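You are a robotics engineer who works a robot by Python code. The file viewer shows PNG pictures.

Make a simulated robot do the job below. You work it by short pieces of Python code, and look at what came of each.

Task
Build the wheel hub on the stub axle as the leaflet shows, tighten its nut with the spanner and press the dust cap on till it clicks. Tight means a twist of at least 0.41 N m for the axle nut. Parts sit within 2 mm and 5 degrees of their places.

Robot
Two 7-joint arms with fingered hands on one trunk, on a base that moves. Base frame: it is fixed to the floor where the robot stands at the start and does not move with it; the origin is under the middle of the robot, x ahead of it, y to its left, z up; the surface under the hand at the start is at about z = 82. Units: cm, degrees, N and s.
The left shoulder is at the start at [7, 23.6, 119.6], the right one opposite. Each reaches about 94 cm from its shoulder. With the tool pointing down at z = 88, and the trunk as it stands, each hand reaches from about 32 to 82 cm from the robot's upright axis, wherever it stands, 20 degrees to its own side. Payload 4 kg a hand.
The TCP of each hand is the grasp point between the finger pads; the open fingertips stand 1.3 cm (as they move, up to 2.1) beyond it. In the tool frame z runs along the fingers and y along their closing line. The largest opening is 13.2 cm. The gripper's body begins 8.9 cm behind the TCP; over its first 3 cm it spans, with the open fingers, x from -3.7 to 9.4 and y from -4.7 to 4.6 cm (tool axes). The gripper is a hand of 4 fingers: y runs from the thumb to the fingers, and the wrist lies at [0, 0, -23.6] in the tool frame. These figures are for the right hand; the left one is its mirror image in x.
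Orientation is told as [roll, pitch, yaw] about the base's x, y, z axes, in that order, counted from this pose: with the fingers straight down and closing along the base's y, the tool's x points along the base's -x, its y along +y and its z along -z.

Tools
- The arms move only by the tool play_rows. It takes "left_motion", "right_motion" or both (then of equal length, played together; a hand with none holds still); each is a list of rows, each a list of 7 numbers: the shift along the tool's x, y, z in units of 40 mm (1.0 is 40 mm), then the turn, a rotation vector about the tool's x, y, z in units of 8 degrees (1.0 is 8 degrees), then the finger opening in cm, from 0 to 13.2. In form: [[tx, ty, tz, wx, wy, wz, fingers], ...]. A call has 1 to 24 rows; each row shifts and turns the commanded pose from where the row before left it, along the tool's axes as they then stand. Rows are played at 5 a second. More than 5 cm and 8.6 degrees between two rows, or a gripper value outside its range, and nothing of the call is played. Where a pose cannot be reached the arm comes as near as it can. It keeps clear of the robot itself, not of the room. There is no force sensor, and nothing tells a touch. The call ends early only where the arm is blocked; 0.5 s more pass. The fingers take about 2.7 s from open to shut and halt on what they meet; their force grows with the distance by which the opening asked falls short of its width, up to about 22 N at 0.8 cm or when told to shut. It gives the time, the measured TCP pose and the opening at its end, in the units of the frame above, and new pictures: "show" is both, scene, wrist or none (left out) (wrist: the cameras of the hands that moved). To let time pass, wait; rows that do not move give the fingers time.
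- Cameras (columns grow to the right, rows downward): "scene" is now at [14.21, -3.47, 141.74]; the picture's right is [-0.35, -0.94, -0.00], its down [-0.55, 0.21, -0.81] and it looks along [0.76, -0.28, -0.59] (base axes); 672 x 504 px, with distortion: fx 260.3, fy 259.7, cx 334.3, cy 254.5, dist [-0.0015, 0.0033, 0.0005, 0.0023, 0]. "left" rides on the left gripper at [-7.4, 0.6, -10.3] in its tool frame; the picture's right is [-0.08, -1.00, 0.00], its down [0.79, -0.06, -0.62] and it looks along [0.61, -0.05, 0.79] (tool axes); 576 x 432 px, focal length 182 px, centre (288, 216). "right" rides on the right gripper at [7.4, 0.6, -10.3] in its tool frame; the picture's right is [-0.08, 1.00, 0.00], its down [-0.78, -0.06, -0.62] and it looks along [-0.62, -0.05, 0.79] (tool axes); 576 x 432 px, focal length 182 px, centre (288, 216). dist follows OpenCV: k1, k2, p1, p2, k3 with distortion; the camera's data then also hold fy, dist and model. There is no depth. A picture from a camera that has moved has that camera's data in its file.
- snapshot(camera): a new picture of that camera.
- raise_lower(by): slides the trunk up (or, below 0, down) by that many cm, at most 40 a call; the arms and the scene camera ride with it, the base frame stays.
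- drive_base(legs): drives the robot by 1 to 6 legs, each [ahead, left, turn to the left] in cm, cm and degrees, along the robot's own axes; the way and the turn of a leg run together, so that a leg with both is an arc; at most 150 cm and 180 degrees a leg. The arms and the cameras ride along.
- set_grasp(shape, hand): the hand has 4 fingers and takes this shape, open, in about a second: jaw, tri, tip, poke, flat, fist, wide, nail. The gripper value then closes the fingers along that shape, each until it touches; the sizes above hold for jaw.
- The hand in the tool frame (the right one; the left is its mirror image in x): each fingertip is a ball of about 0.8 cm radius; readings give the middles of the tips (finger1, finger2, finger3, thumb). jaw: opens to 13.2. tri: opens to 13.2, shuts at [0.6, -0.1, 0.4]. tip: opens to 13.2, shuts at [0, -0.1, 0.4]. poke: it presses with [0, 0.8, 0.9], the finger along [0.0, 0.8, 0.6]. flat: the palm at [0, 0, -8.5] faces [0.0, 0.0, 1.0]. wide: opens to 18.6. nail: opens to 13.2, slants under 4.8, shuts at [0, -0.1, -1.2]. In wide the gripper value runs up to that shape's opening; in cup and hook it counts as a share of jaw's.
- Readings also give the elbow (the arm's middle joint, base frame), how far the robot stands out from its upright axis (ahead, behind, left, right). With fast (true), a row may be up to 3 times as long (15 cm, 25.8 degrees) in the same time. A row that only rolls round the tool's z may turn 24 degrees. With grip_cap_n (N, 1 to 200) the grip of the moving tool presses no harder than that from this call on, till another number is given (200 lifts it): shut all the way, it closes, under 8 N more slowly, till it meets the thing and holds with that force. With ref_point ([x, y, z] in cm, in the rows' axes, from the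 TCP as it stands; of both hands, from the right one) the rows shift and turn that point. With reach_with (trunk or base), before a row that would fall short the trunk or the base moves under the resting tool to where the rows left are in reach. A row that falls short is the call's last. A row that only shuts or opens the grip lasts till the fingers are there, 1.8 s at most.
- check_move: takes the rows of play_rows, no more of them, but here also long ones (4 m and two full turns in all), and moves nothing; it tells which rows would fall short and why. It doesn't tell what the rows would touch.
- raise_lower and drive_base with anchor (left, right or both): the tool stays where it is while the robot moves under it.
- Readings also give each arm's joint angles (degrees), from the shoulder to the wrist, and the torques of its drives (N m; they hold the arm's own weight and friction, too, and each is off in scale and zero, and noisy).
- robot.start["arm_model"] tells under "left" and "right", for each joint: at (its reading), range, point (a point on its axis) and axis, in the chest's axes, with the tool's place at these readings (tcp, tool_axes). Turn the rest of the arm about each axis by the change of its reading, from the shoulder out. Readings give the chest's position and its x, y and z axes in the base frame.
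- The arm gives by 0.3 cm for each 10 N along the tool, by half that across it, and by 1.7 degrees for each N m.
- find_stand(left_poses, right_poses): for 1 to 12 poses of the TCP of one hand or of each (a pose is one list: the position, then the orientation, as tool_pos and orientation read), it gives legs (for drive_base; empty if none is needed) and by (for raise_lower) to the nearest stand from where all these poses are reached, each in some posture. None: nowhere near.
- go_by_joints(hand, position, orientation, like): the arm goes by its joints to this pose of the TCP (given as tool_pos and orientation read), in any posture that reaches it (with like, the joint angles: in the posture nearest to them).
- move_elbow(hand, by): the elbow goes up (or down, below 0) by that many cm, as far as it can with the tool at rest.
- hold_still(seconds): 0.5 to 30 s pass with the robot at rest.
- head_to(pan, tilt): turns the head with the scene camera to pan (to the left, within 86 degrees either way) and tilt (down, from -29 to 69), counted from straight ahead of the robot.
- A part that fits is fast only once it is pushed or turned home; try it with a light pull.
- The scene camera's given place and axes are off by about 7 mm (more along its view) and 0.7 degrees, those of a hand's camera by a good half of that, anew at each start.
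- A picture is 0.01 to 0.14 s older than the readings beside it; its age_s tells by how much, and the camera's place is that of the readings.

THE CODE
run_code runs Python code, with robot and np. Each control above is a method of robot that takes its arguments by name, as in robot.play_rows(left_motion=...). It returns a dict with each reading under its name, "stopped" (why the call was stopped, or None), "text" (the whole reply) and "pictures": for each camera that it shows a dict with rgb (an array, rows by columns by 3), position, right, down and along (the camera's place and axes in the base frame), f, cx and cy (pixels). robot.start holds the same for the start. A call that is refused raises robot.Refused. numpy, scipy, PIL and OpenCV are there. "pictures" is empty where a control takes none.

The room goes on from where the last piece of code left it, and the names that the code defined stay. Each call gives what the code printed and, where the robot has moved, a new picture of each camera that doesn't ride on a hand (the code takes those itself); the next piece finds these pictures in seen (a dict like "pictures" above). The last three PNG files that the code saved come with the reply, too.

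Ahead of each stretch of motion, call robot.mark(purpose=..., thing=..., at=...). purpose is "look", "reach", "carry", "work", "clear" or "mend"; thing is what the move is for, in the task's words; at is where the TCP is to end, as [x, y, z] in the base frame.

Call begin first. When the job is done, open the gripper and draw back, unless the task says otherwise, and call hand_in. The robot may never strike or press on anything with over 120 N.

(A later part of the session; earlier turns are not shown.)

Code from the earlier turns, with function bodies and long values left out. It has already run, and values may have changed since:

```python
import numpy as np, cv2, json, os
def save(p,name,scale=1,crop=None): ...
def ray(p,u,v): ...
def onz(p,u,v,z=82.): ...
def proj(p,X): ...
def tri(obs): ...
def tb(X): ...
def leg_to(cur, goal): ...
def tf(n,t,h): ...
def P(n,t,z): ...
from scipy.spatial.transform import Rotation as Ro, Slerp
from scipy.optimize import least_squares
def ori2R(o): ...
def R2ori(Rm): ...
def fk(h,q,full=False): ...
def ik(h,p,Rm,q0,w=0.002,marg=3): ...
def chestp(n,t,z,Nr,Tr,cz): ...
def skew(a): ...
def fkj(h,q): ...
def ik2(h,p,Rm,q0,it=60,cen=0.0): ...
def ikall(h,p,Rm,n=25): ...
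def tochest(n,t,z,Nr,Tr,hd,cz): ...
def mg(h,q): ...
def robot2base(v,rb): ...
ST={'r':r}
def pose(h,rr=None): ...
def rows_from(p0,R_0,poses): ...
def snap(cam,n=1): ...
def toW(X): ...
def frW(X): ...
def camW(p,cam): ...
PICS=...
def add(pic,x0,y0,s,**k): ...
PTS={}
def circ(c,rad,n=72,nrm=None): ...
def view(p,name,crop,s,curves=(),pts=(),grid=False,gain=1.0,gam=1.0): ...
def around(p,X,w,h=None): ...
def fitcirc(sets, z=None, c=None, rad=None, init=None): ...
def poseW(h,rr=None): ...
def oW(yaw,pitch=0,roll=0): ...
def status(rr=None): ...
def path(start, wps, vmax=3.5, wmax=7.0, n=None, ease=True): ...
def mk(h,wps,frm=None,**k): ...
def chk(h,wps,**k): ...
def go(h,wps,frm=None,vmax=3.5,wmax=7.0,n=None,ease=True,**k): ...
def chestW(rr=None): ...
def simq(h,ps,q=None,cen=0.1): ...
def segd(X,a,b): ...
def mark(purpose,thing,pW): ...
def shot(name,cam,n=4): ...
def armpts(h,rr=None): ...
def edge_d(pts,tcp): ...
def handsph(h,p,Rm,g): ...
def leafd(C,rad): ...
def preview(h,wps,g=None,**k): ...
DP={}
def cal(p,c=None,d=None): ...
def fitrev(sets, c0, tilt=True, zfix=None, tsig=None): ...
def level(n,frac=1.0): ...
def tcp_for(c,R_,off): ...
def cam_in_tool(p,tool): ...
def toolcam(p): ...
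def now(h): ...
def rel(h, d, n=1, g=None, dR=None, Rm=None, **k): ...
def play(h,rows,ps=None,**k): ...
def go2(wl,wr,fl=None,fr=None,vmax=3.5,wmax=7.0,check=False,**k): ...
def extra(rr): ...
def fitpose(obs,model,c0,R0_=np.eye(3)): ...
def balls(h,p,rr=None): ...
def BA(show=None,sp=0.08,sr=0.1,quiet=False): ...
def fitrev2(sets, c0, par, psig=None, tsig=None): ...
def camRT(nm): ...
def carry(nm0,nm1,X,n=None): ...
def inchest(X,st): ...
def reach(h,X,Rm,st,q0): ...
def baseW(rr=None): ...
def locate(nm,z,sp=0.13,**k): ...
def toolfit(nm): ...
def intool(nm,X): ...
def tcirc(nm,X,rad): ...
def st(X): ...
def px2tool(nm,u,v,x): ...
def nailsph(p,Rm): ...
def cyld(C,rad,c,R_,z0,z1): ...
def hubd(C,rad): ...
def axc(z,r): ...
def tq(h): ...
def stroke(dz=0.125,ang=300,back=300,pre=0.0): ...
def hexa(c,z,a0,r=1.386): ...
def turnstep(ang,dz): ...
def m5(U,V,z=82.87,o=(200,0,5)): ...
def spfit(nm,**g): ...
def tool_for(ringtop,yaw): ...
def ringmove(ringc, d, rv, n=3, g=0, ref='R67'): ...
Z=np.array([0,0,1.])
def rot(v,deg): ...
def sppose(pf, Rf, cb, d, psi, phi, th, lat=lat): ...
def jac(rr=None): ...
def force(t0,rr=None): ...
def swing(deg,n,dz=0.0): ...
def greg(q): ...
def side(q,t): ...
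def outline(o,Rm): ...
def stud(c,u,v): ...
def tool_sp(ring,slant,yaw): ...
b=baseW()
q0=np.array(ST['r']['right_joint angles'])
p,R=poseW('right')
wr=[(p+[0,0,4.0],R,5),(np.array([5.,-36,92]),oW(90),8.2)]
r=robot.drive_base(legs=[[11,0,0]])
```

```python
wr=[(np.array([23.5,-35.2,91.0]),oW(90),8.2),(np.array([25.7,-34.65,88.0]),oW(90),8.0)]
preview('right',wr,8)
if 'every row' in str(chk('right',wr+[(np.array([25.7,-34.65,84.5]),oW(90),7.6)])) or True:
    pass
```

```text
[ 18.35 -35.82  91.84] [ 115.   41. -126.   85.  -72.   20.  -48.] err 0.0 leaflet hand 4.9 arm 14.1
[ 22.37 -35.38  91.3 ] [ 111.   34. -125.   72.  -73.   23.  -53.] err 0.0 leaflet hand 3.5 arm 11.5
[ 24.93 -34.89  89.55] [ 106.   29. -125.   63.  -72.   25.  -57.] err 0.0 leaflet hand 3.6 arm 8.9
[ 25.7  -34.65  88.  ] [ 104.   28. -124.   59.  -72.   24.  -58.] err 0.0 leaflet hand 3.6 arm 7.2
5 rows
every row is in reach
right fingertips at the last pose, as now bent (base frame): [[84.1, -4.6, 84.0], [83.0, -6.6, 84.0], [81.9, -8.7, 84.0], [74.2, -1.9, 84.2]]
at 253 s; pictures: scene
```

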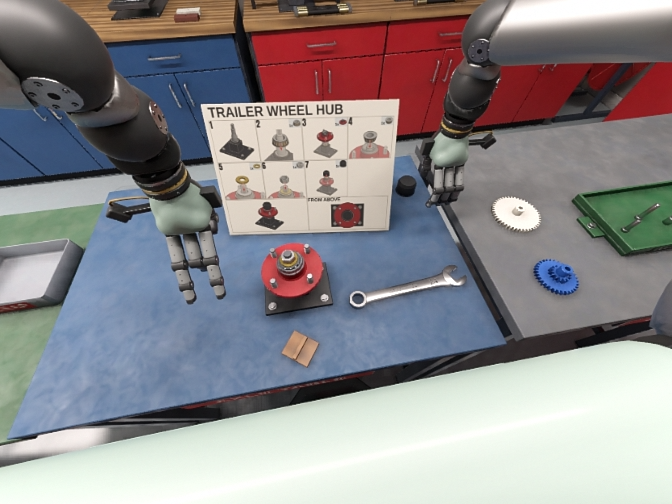

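```python
mark('reach','dust cap',wr[-1][0])
r=go('right',wr,vmax=3.0)
status()
shot('R94','right')
view('R94','a.png',(200,100,400,300),5,gam=0.55,curves=[circ(np.array([25.73,-34.63,82.15]),2.8),circ(np.array([25.73,-34.63,85.6]),2.3)])
view('R93','b.png',(165,140,245,220),12,gam=0.55)
```

```text
left [ 2.41 13.03 98.5 ] [-0.1  0.2 89.9] gap 4.93 q [131.7, 35.2, -120.7, 125.8, -66.6, 24.2, -3.8] elbow [-10.68  38.09 137.99]
right [ 25.55 -34.72  88.14] [ 0.2 -0.1 89.6] gap 8.02 q [107.4, 27.4, -130.7, 63.1, -67.1, 28.1, -53.5] elbow [ -2.55 -40.8  127.03]
base [-40.62  -3.32] 0.2 chest z 119.29 t 254.1 stopped None
a.png origin 200 100 scale 5
b.png origin 165 140 scale 12
at 254 s; pictures: scene, a.png, b.png
```

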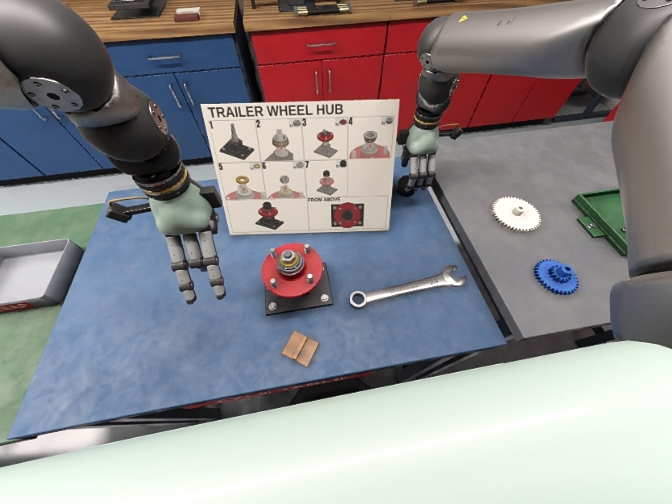

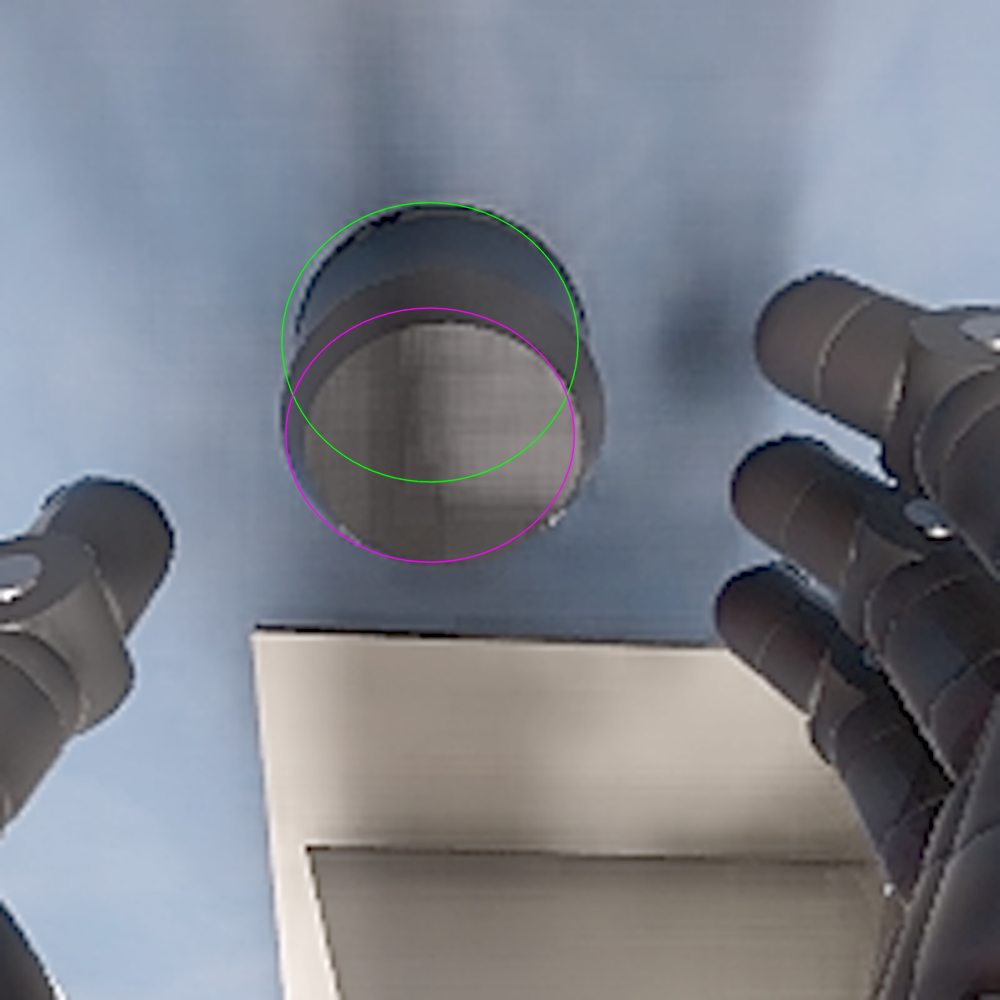

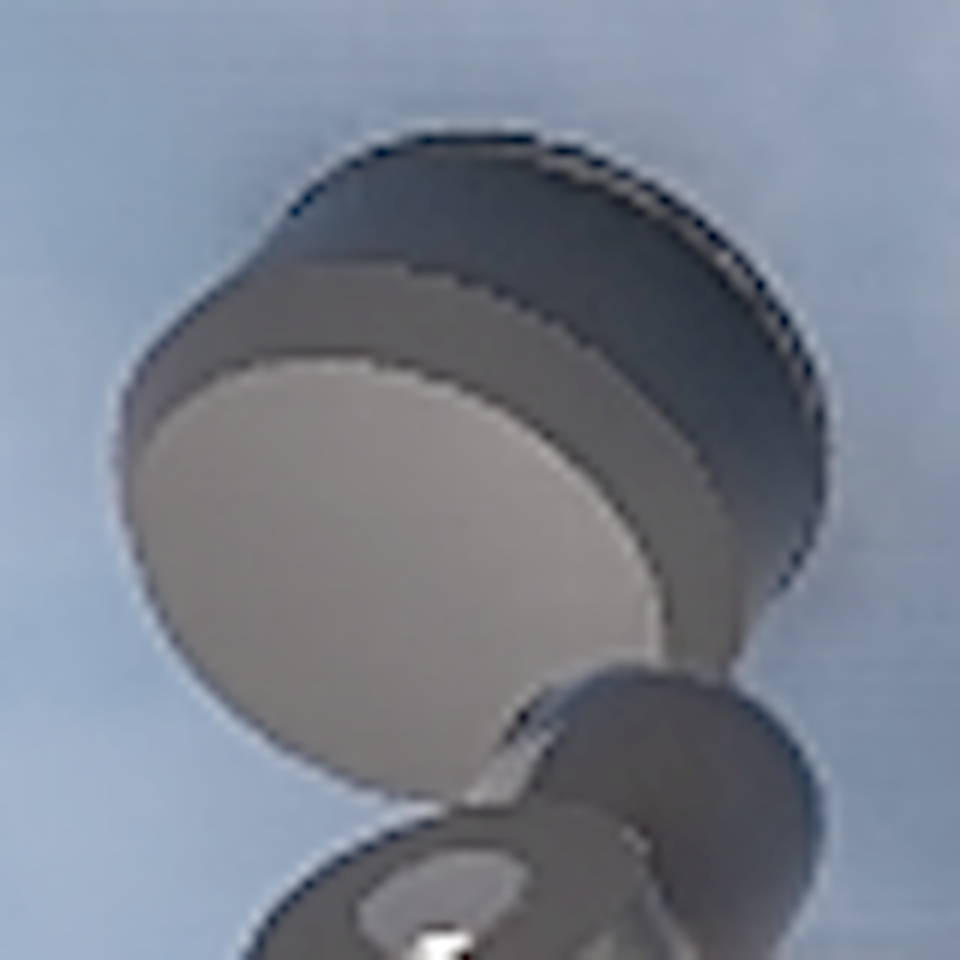

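```python
z4=(200,100,5);z3=(165,140,12)
sets=[('R94',z4,'ht','rt',[(305,440),(325,375),(380,335),(445,322),(510,337),(560,380),(582,445),(560,510),(505,552),(440,563),(375,552),(325,510)]),
('R94',z4,'hs','rs',[(282,410),(300,345),(360,290),(440,268),(520,285),(580,335),(605,410)]),
('R94',z4,0,'rb',[(298,325),(320,265),(375,220),(440,204),(505,220),(560,265),(584,325)]),
('R93',z3,'ht','rt',[(133,480),(160,415),(230,372),(320,357),(420,375),(520,425),(610,510),(660,610),(150,590),(220,700),(320,770),(420,800)]),
('R93',z3,'hs','rs',[(118,440),(160,335),(250,270),(350,260),(460,282),(570,340),(670,425),(735,520),(745,610)]),
('R93',z3,0,'rb',[(288,210),(360,152),(460,130),(560,140),(660,185),(750,265),(815,370),(830,470),(790,590)])]
cc,nn,cp=fitrev2(sets,[25.6,-34.6,82.15],dict(ht=3.5,rt=2.25,hs=2.6,rs=2.75,rb=2.8),psig=dict(ht=0.5,rt=0.5,hs=0.5,rs=0.5,rb=0.5),tsig=0.1)
cc1,nn1,cp1=fitrev2(sets[:3],cc,cp,psig=dict(ht=0.02,rt=0.02,hs=0.02,rs=0.02,rb=0.02),tsig=0.1)
def capc(c,n,cp=cp): return [circ(c+cp['ht']*n,cp['rt'],nrm=n),circ(c+cp['hs']*n,cp['rs'],nrm=n),circ(c,cp['rb'],nrm=n)]
view('R94','a.png',(240,130,340,230),10,gam=0.55,curves=capc(cc1,nn1))
pf,Rf=toolfit('R94');print(pf,np.round(Rf.T@(cc1-pf),2))
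```

```text
centre [ 25.52 -34.78  82.32] tilt [ 0.01 -0.01] {'ht': 3.744, 'rt': 2.16, 'hs': 2.922, 'rs': 2.626, 'rb': 2.71} rms px 0.52 sd [0.01 0.02 0.06] [0.09 0.1 ]
centre [ 25.52 -34.7   82.25] tilt [ 0.01 -0.01] {'ht': 3.745, 'rt': 2.163, 'hs': 2.92, 'rs': 2.63, 'rb': 2.704} rms px 0.19 sd [0.01 0.04 0.07] [0.1 0.1]
a.png origin 240 130 scale 10
[ 25.5  -34.65  88.01] [ 0.06 -0.06  5.77]
at 254 s; pictures: a.png
```

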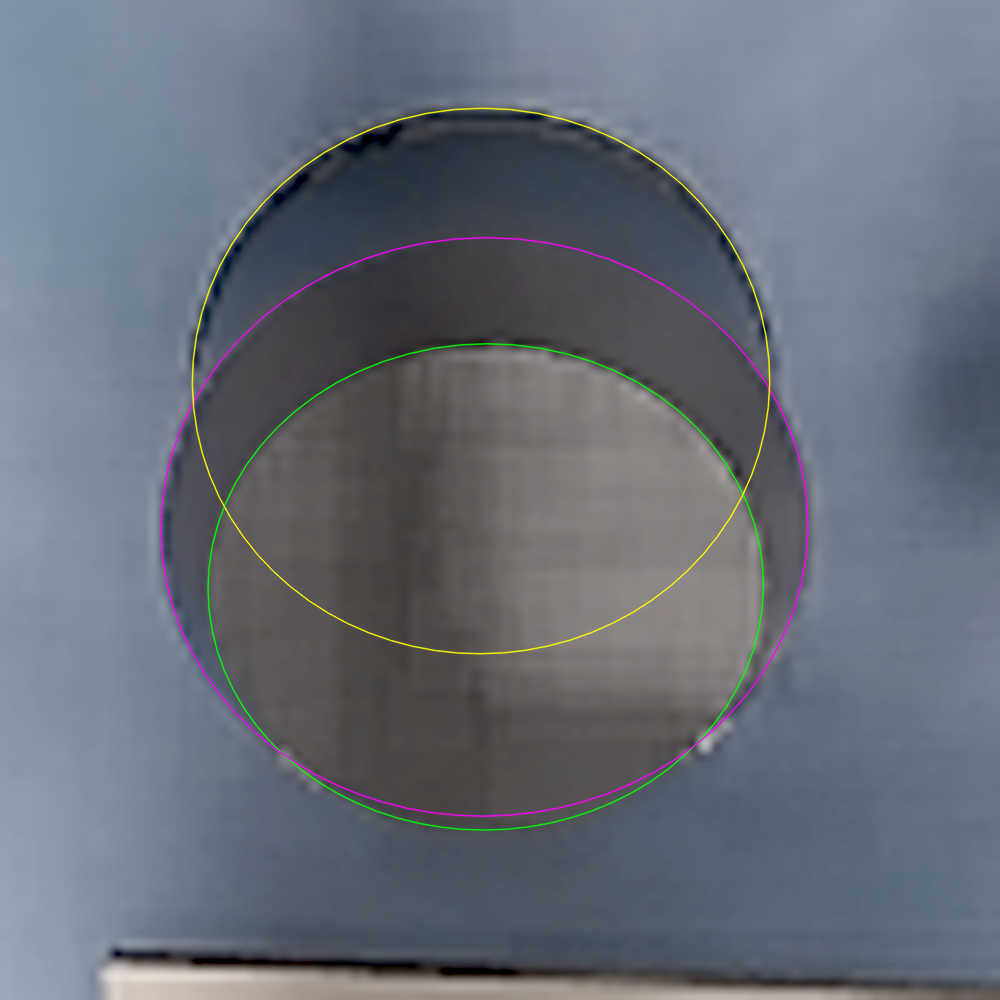

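```python
p,R=poseW('right')
d=R@np.array([0.06,-0.0,3.42])
mark('reach','dust cap',p+d)
r=play('right',rel('right',d*0.45,n=1,g=7.4)+rel('right',d*0.35,n=1,g=6.8)+rel('right',d*0.2,n=1,g=6.5))
shot('R95','right')
pf,Rf=toolfit('R95');print(pf,np.round(Rf.T@(cc1-pf),2))
view('R95','a.png',(220,125,380,265),6,gam=0.55,curves=capc(cc1,nn1))
status()
```

```text
[ 25.69 -34.79  84.55] [-0.08  0.16  2.3 ]
a.png origin 220 125 scale 6
left [ 2.42 13.02 98.51] [-0.1  0.3 89.9] gap 4.93 q [131.9, 35.2, -120.6, 125.7, -66.7, 24.4, -3.9] elbow [-10.68  38.19 138.15]
right [ 25.66 -34.81  84.62] [ 0.1 -0.2 89.7] gap 6.51 q [103.0, 27.3, -129.0, 60.8, -65.7, 25.8, -54.4] elbow [ -2.28 -40.41 124.6 ]
base [-40.62  -3.32] 0.2 chest z 119.34 t 255.1 stopped None
at 255 s; pictures: scene, a.png
```

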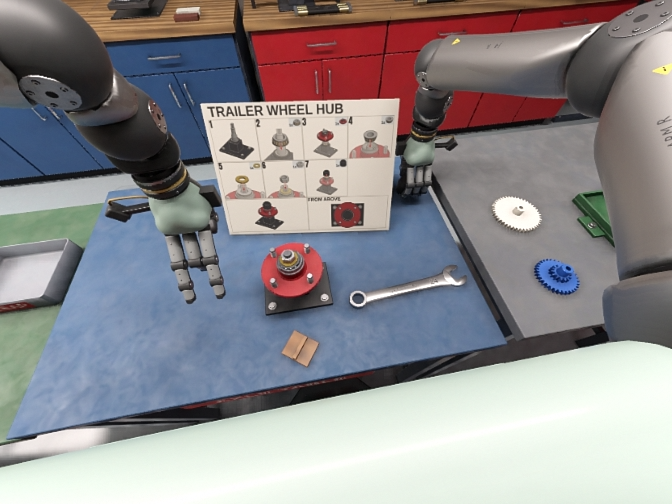

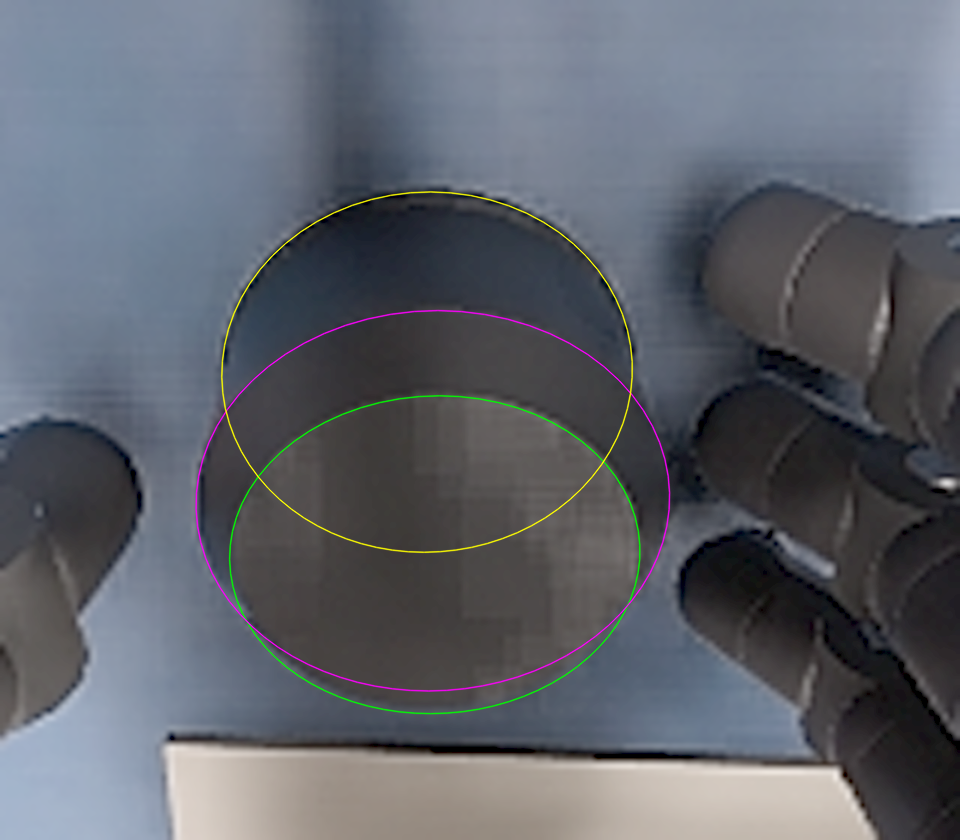

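```python
p,R=poseW('right')
r=play('right',rel('right',R@np.array([-0.05,0.12,0]),n=1,g=5.9)+[[0,0,0,0,0,0,0]]*3,grip_cap_n=14)
print(r['right_finger_gap'],r['right_fingertips'])
if 4<r['right_finger_gap']<5.8:
    mark('carry','dust cap',p+[0,0,4])
    r=play('right',rel('right',[-0.1,-0.1,1.0],n=1)+rel('right',[-1.2,-0.5,3.5],n=2))
status();print(r['right_fingertips'])
shot('R96','right')
view('R96','a.png',(240,140,340,260),9,gam=0.55)
```

```text
4.67 [[2.28, 2.42, 0.59], [0.01, 3.55, 0.51], [-2.31, 2.53, 0.51], [-0.05, -3.75, 0.33]]
left [ 2.41 13.01 98.51] [-0.   0.2 89.9] gap 4.93 q [131.9, 35.2, -120.6, 125.6, -66.7, 24.4, -3.9] elbow [-10.78  37.96 138.07]
right [ 24.53 -35.31  89.25] [-0.1 -0.3 89.7] gap 4.25 q [108.6, 30.6, -127.8, 66.7, -69.9, 25.6, -54.1] elbow [ -3.48 -42.21 127.49]
base [-40.62  -3.32] 0.2 chest z 119.34 t 257.9 stopped None
[[2.27, 2.31, 0.57], [0.03, 3.25, 0.49], [-2.24, 2.45, 0.62], [-0.04, -3.36, 0.32]]
a.png origin 240 140 scale 9
at 258 s; pictures: scene, a.png
```

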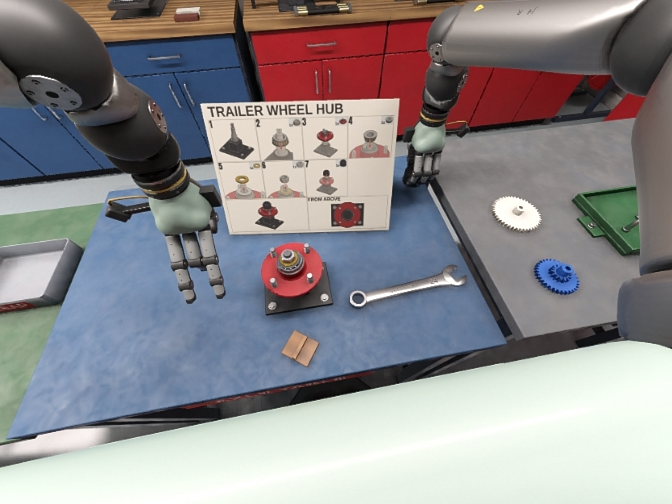

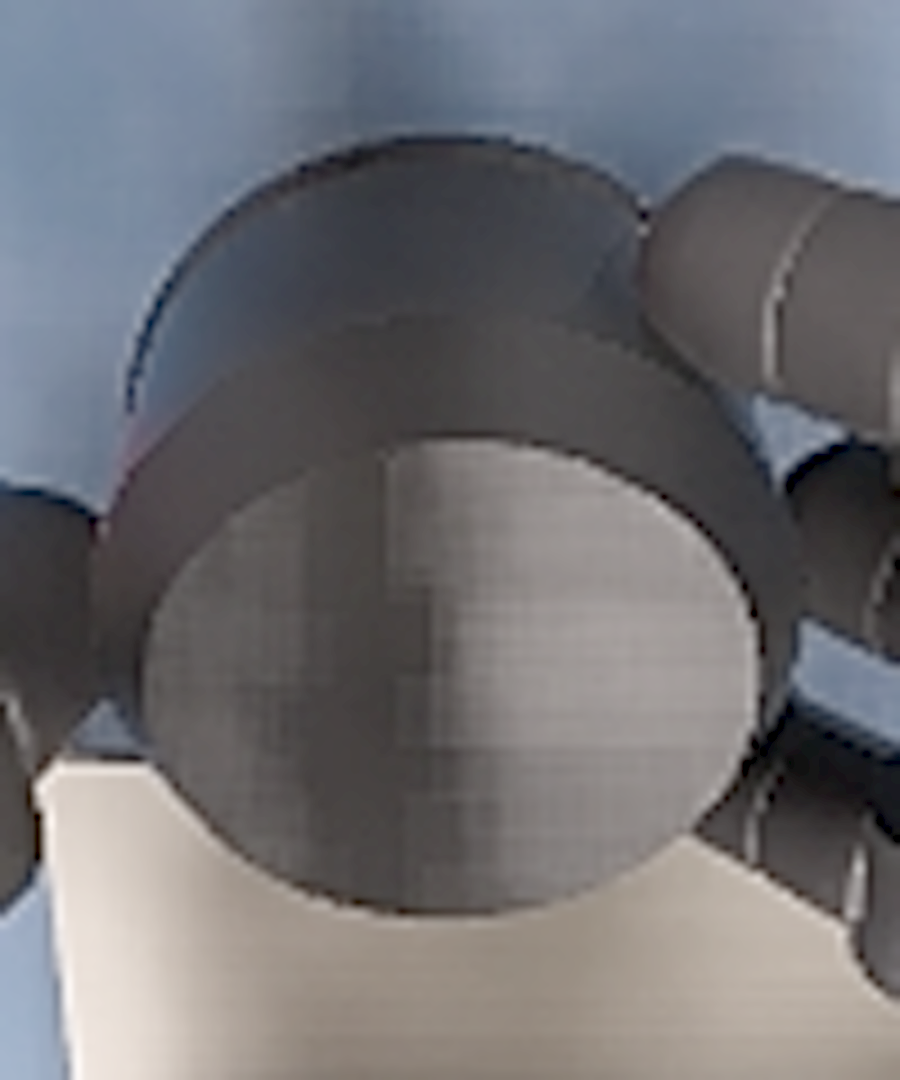

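```python
z6=(240,140,9)
pf,Rf=toolfit('R96')
sets=[('R96',z6,'ht','rt',[(142,680),(165,585),(230,515),(330,458),(450,436),(570,455),(670,508),(735,585),(760,680),(740,770),(690,835),(590,892),(450,915),(320,895),(210,835)]),
('R96',z6,'hs','rs',[(88,600),(115,490),(200,395),(320,330),(450,312),(580,332),(700,395),(775,490),(802,600)]),
('R96',z6,0,'rb',[(126,390),(150,305),(215,220),(310,160),(440,132),(550,152),(640,205)])]
cc2,nn2,cp2=fitrev2(sets,pf+Rf@[0,0,2.3],cp1,psig=dict(ht=0.02,rt=0.01,hs=0.02,rs=0.01,rb=0.01))
CAPo=Rf.T@(cc2-pf);CAPn=Rf.T@nn2;print(CAPo,np.degrees(CAPn[:2]))
view('R96','a.png',(240,140,340,260),9,gam=0.55,curves=capc(cc2,nn2,cp2))
def tool_cap(base,yaw=90):
    R0=oW(yaw);n=R0@CAPn;v=np.cross(n,Z);Rt=Ro.from_rotvec(v/np.linalg.norm(v)*np.arcsin(np.linalg.norm(v))).as_matrix()@R0
    return np.array(base)-Rt@CAPo,Rt
pe,Re=tool_cap([-0.71,0.04,98.0]);print(pe,R2ori(Re))
wr=[(np.array([13.,-34.5,95.]),oW(90),0),(np.array([2.5,-18,100.8]),Re,0),(pe+[0,-2.0,0.7],Re,0),(pe,Re,0)]
preview('right',wr,5);chk('right',wr)
```

```text
centre [ 24.42 -35.45  86.8 ] tilt [-0.87  0.54] {'ht': 3.74, 'rt': 2.167, 'hs': 2.923, 'rs': 2.627, 'rb': 2.704} rms px 0.28 sd [0.02 0.03 0.04] [0.31 0.33]
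[ 0.08 -0.04  2.34] [-0.66  0.97]
a.png origin 240 140 scale 9
[ -0.71   0.1  100.34] [ 0.97 -0.66 89.99]
[ 23.19 -35.3   89.9 ] [ 109.   33. -125.   69.  -72.   23.  -54.] err 0.0 leaflet hand 3.7 arm 10.1
[ 20.45 -35.22  91.25] [ 111.   38. -123.   78.  -74.   20.  -51.] err 0.0 leaflet hand 3.7 arm 12.4
[ 17.49 -35.03  92.71] [ 115.   42. -123.   87.  -75.   19.  -47.] err 0.0 leaflet hand 4.8 arm 15.2
[ 14.84 -34.76  94.05] [ 118.   45. -123.   95.  -76.   19.  -44.] err 0.0 leaflet hand 6.5 arm 17.7
[ 12.58 -34.41  95.22] [ 122.   47. -124.  100.  -77.   19.  -41.] err 0.0 leaflet hand 6.4 arm 20.0
[ 10.53 -33.23  96.4 ] [ 125.   48. -124.  106.  -77.   20.  -37.] err 0.0 leaflet hand 6.2 arm 22.0
[  8.59 -31.11  97.59] [ 127.   48. -124.  111.  -77.   21.  -31.] err 0.0 leaflet hand 6.2 arm 24.1
[  6.8  -28.3   98.71] [ 129.   46. -123.  115.  -76.   23.  -25.] err 0.0 leaflet hand 7.0 arm 26.2
[  5.2  -25.11  99.67] [ 130.   43. -121.  119.  -74.   25.  -18.] err 0.0 leaflet hand 8.8 arm 28.3
[  3.83 -21.81 100.38] [ 131.   39. -119.  121.  -73.   27.  -12.] err 0.0 leaflet hand 10.7 arm 30.2
[  2.72 -18.69 100.77] [ 131.   35. -116.  122.  -71.   28.   -6.] err 0.0 leaflet hand 12.3 arm 31.6
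[  1.83 -15.79 100.86] [ 130.   32. -114.  123.  -69.   28.   -1.] err 0.0 leaflet hand 13.4 arm 32.7
[  0.96 -12.73 100.93] [ 130.   27. -112.  123.  -68.   29.    4.] err 0.0 leaflet hand 14.6 arm 33.7
[  0.21  -9.55 100.99] [ 129.   23. -110.  121.  -66.   29.    9.] err 0.0 leaflet hand 15.7 arm 34.7
[ -0.37  -6.35 101.02] [ 129.   18. -109.  119.  -65.   30.   12.] err 0.0 leaflet hand 16.6 arm 35.5
[ -0.68  -3.2  101.04] [ 129.   13. -108.  116.  -64.   31.   15.] err 0.0 leaflet hand 17.3 arm 36.1
[ -0.71  -0.85 100.77] [ 128.    9. -107.  113.  -63.   31.   16.] err 0.0 leaflet hand 17.5 arm 36.2
[ -0.71   0.1  100.34] [ 128.    7. -108.  112.  -63.   31.   17.] err 0.0 leaflet hand 17.4 arm 36.1
18 rows
every row is in reach
right fingertips at the last pose, as now bent (base frame): [[88.8, -46.7, 99.6], [88.6, -49.2, 99.6], [86.7, -50.8, 99.5], [82.7, -46.0, 99.7]]
at 258 s; pictures: scene, a.png
```

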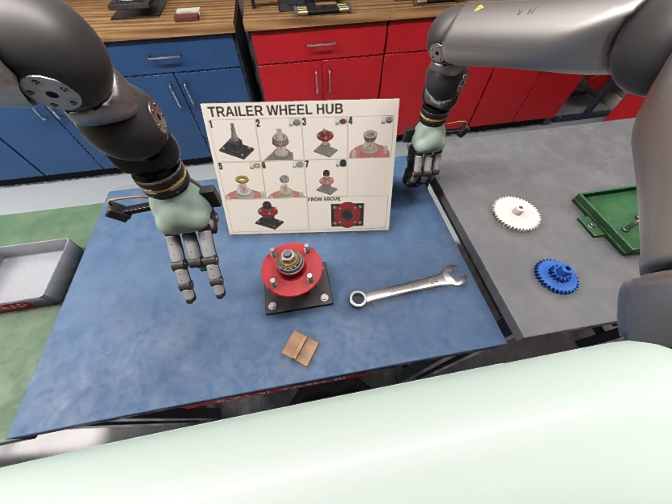

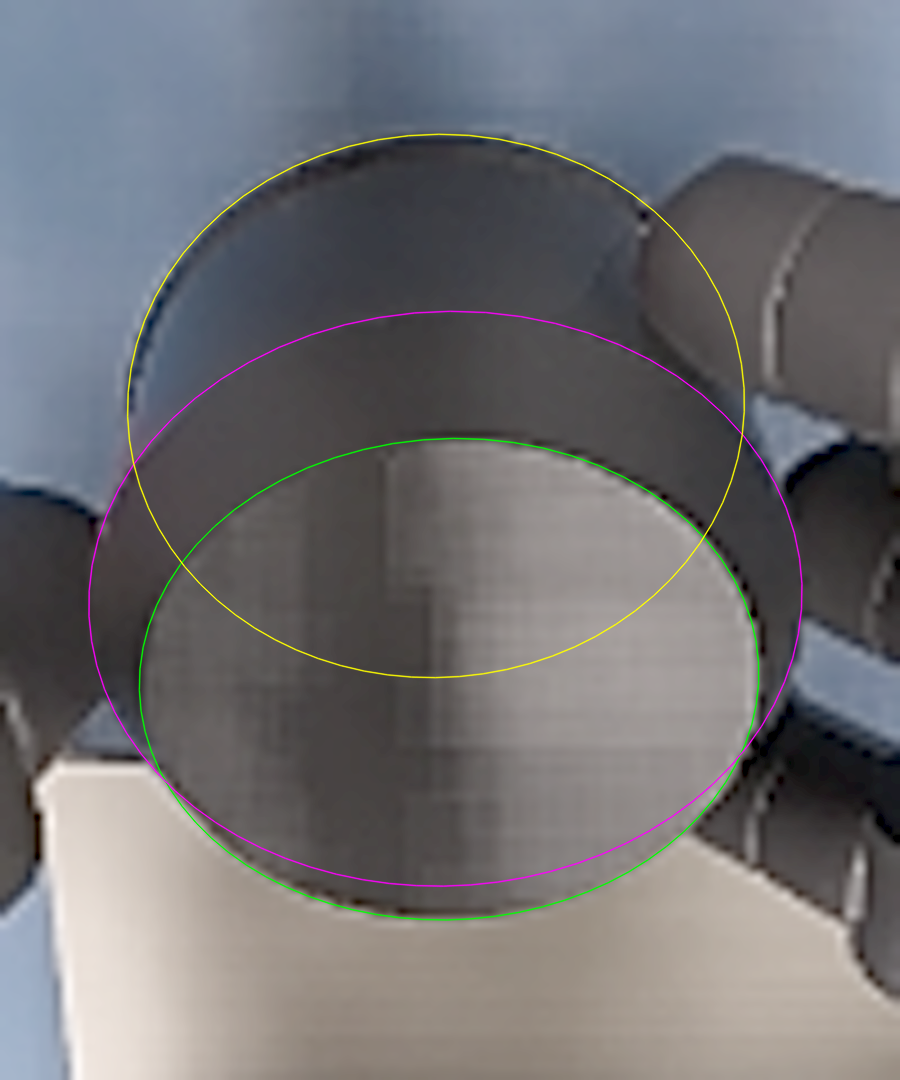

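```python
pe2=pe-[0,0,2.1]
wr=[(np.array([13.,-34.5,95.]),oW(90),0),(np.array([2.5,-18,100.8]),Re,0),(pe+[0,-1.2,0.7],Re,0),(pe-[0,0,0.2],Re,0),(pe2,Re,0)]
mark('carry','dust cap',pe2)
r=go('right',wr)
status();print(r['right_fingertips'],tq('right'))
shot('R97','right');shot('L97','left')
view('R97','a.png',(190,60,390,280),4.5,gam=0.7)
view('L97','b.png',(200,200,340,330),7,gam=0.7)
```

```text
left [ 2.28 13.15 98.34] [-0.   0.3 89.9] gap 4.93 q [131.5, 35.1, -120.8, 125.6, -66.6, 24.0, -4.0] elbow [-10.58  38.41 138.32]
right [-1.04  0.22 98.01] [ 1.1 -0.4 90. ] gap 4.25 q [121.9, 7.3, -104.7, 113.1, -67.0, 25.8, 17.1] elbow [ -3.66 -27.87 137.12]
base [-40.62  -3.32] 0.2 chest z 119.47 t 262.3 stopped None
[[2.27, 2.31, 0.57], [0.03, 3.25, 0.49], [-2.24, 2.45, 0.62], [-0.04, -3.36, 0.32]] [15.75  2.09  9.05 -4.67 -0.12  0.05  0.05]
a.png origin 190 60 scale 4.5
b.png origin 200 200 scale 7
at 262 s; pictures: scene, a.png, b.png
```

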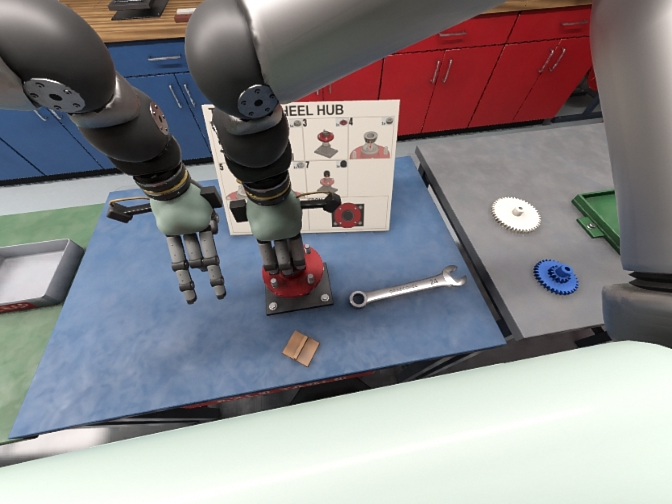

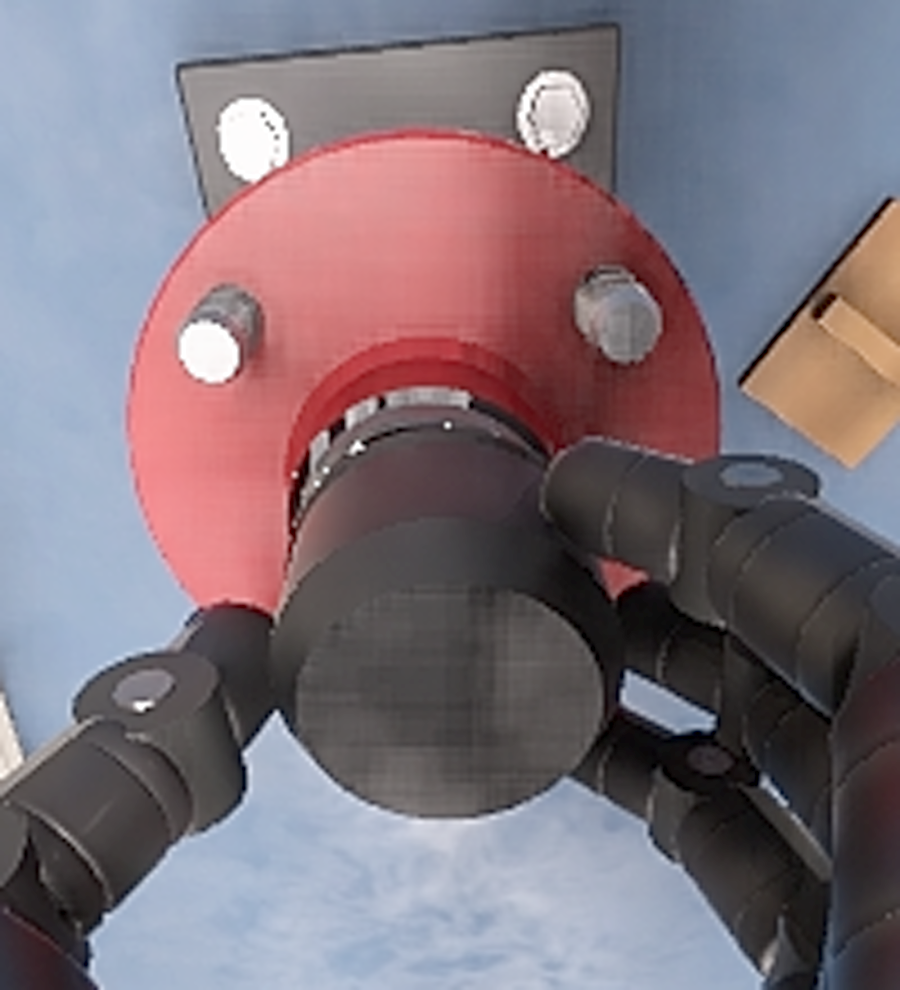

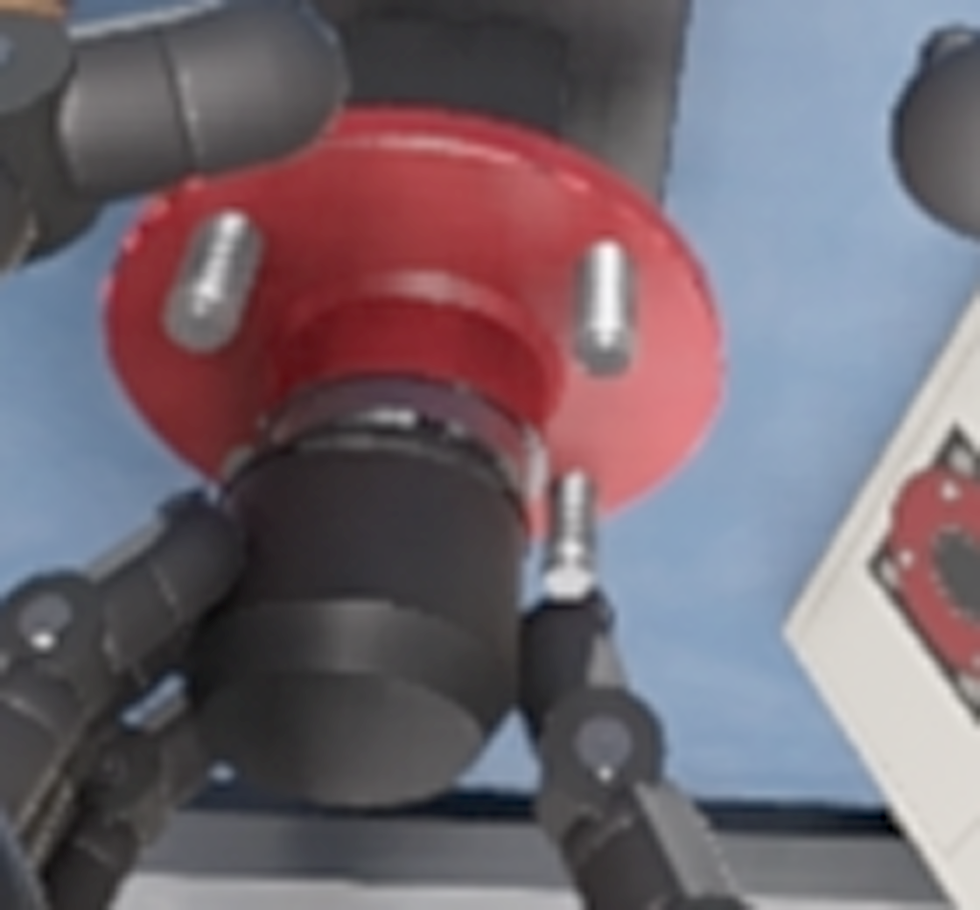

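```python
z7=(190,60,4.5);zl7=(200,200,7)
# joint fit: camera corrections + hub turn + cap pose
H0={k:PTS[k].copy() for k in ['hNL','hFL','hFR','hNR']}
AXC0=np.array([-0.73,0.04,0])
def studs(a): return {k:AXC0+[4.9*np.cos(np.radians(b+a)),4.9*np.sin(np.radians(b+a)),94.07] for k,b in dict(hFL=45,hNL=135,hNR=225,hFR=315).items()}
def px(z,l): return np.array(z[:2])+np.array(l,float)/z[2]
def cdist(pc,C,uv):
    C=proj(pc,C);a=C[:-1];e=C[1:]-a;out=[]
    for u in uv:
        t=np.clip(((u-a)*e).sum(1)/(e*e).sum(1),0,1);dd=u-a-t[:,None]*e;i=np.argmin((dd*dd).sum(1));out.append((e[i,0]*dd[i,1]-e[i,1]*dd[i,0])/np.linalg.norm(e[i]))
    return np.array(out)
def capfit(data,c0,cpp):
    names=list(data)
    def f(x):
        S=studs(x[5]);n=np.array([x[3],x[4],1.]);n/=np.linalg.norm(n);res=[]
        for i,nm in enumerate(names):
            d=x[6+6*i:12+6*i];pc=cal(PICS[nm],d=d);D=data[nm];z=D['z']
            for k,uv in D.get('pts',{}).items(): res+=list((proj(pc,S[k] if k in S else PTS[k])[0]-px(z,uv))/0.35)
            for key,(h,rr) in dict(top=('ht','rt'),sh=('hs','rs'),lip=(None,'rb')).items():
                if key in D: res+=list(cdist(pc,circ(x[:3]+(cpp[h] if h else 0)*n,cpp[rr],n=120,nrm=n),px(z,D[key]))/0.4)
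            if 'fl' in D: res+=list(cdist(pc,circ(AXC0+[0,0,D.get('flz',91.85)],6.2,n=120),px(z,D['fl']))/0.7)
            res+=list(d/([0.25]*3+[0.15]*3))
        return np.array(res)
    s=least_squares(f,np.r_[c0,0.001,0.001,-2,np.zeros(6*len(names))],loss='soft_l1',f_scale=2)
    for i,nm in enumerate(names): PICS[nm]['name']=nm;DP[nm]=s.x[6+6*i:12+6*i];print(nm,np.round(DP[nm],2))
    sd=np.sqrt(np.diag(np.linalg.pinv(s.jac.T@s.jac)))
    n=np.array([s.x[3],s.x[4],1.]);n/=np.linalg.norm(n)
    print('cap base',np.round(s.x[:3],2),'tilt',np.round(np.degrees(s.x[3:5]),1),'hub turn',round(s.x[5],1),'rms',round(float(np.std(s.fun)),2),'sd',np.round(sd[:3],2),np.round(np.degrees(sd[3:5]),1),round(sd[5],1))
    return s.x[:3],n,s.x[5]
Rtop=[(142,680),(165,585),(230,515),(330,458),(450,436),(570,455),(670,508),(735,585),(760,680),(740,770),(690,835),(590,892),(450,915),(320,895),(210,835)]
conv=lambda l:[((240+u/9-190)*4.5,(140+v/9-60)*4.5) for u,v in l]
data={'R97':dict(z=z7,pts=dict(pFR=(178,70),pNR=(620,31),hFR=(211,351),hNR=(630,333),wF=(740,387)),top=conv(Rtop),sh=conv([(88,600),(115,490),(200,395),(320,330),(450,312),(580,332),(700,395),(775,490),(802,600)]),lip=conv([(126,390),(150,305),(215,220),(310,160),(440,132),(550,152),(640,205)]),fl=[(128,420),(150,300),(200,560),(720,410),(700,300)]),
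'L97':dict(z=zl7,pts=dict(hNL=(198,328),hFL=(604,357),hFR=(571,581),lBR=(783,633)),top=[(205,712),(250,677),(330,666),(410,680),(465,708),(485,738),(455,780),(400,802),(330,806),(260,790)],sh=[(230,607),(310,598),(400,610),(470,640),(515,680)],lip=[(235,475),(280,443),(340,425),(400,428),(460,450),(505,485),(527,520)],fl=[(103,310),(125,400),(200,470),(727,365),(700,440),(640,500)])}
cc3,nn3,ha=capfit(data,[-0.9,0.1,95.8],cp2)
nose=[axc(94.7,2.5),axc(94.0,2.6)]
view('R97','a.png',(240,125,340,255),8,gam=0.6,curves=capc(cc3,nn3,cp2)+nose)
view('L97','b.png',(215,235,295,320),12,gam=0.6,curves=capc(cc3,nn3,cp2)+nose)
```

```text
R97 [-0.15  0.11  0.23  0.51  0.12  0.08]
L97 [ 0.14  0.16  0.17  0.15 -0.01  0.  ]
cap base [-0.95  0.17 95.57] tilt [0.4 0.8] hub turn -2.3 rms 1.54 sd [0.02 0.02 0.03] [0.3 0.2] 0.2
a.png origin 240 125 scale 8
b.png origin 215 235 scale 12
at 262 s; pictures: a.png, b.png
```

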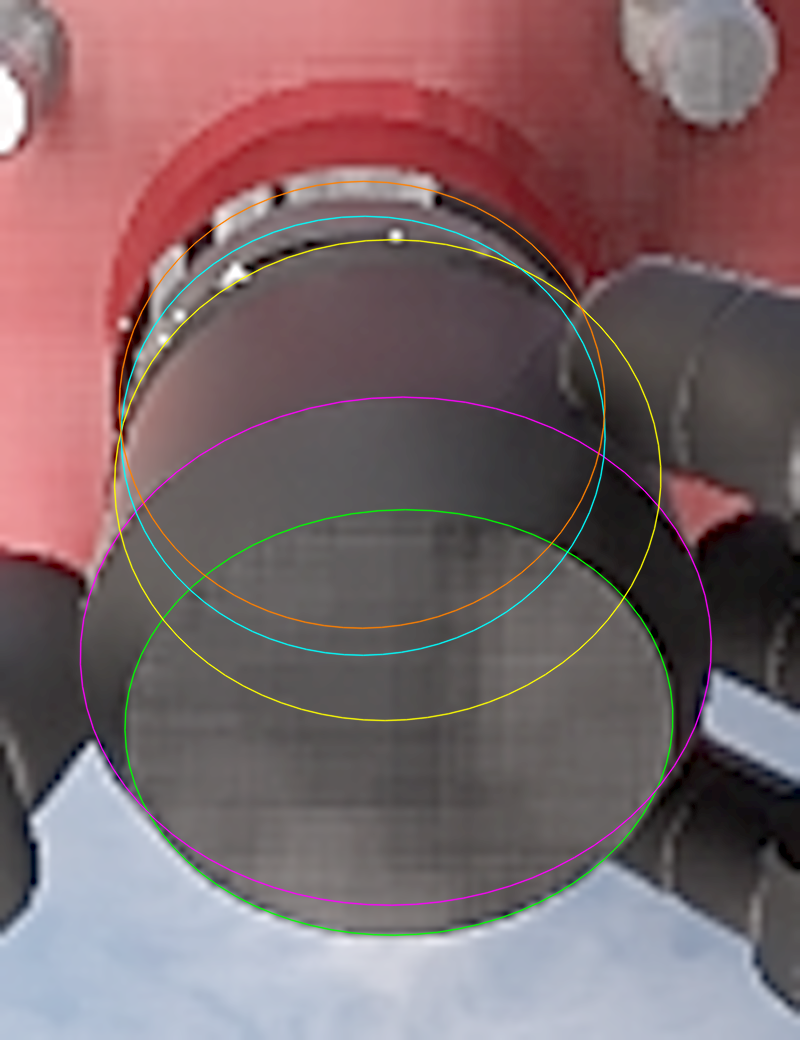

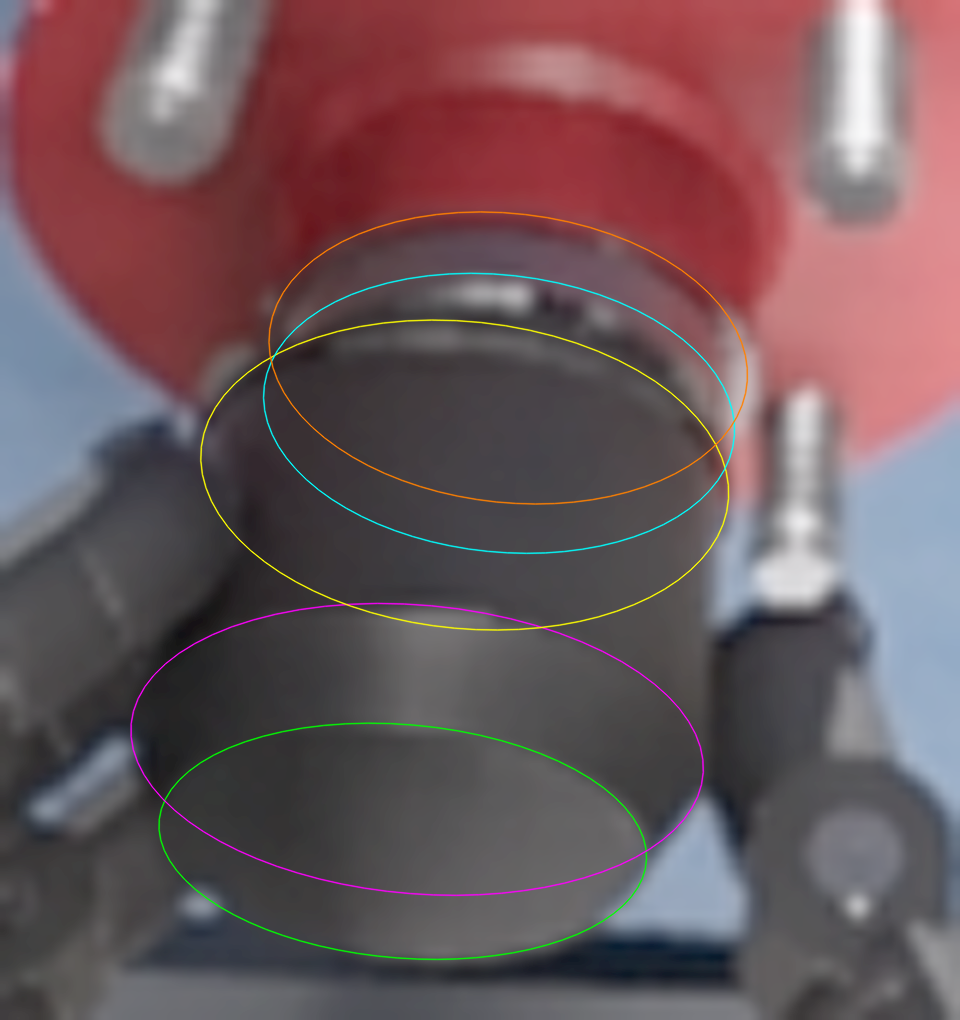

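```python
view('R42','a.png',(250,135,330,195),12,gam=0.7,curves=nose)
view('L42','b.png',(250,265,310,310),16,gam=0.7,curves=nose)
d2={k:{kk:vv for kk,vv in v.items() if kk!='fl'} for k,v in data.items()}
cc3,nn3,ha=capfit(d2,[-0.9,0.1,95.8],cp2)
view('L97','c.png',(215,235,295,320),12,gam=0.6,curves=capc(cc3,nn3,cp2)+nose)
print(proj(cal(PICS['R97']),AXC0+[0,-2.6,94.0])[0]*8-np.array([240,125])*8)
```

```text
a.png origin 250 135 scale 12
b.png origin 250 265 scale 16
R97 [-0.15  0.1   0.26  0.54  0.14  0.08]
L97 [0.13 0.15 0.21 0.14 0.02 0.03]
cap base [-0.95  0.17 95.54] tilt [0.4 0.8] hub turn -2.3 rms 1.06 sd [0.02 0.02 0.03] [0.3 0.2] 0.2
c.png origin 215 235 scale 12
[339.91 182.19]
at 262 s; pictures: a.png, b.png, c.png
```

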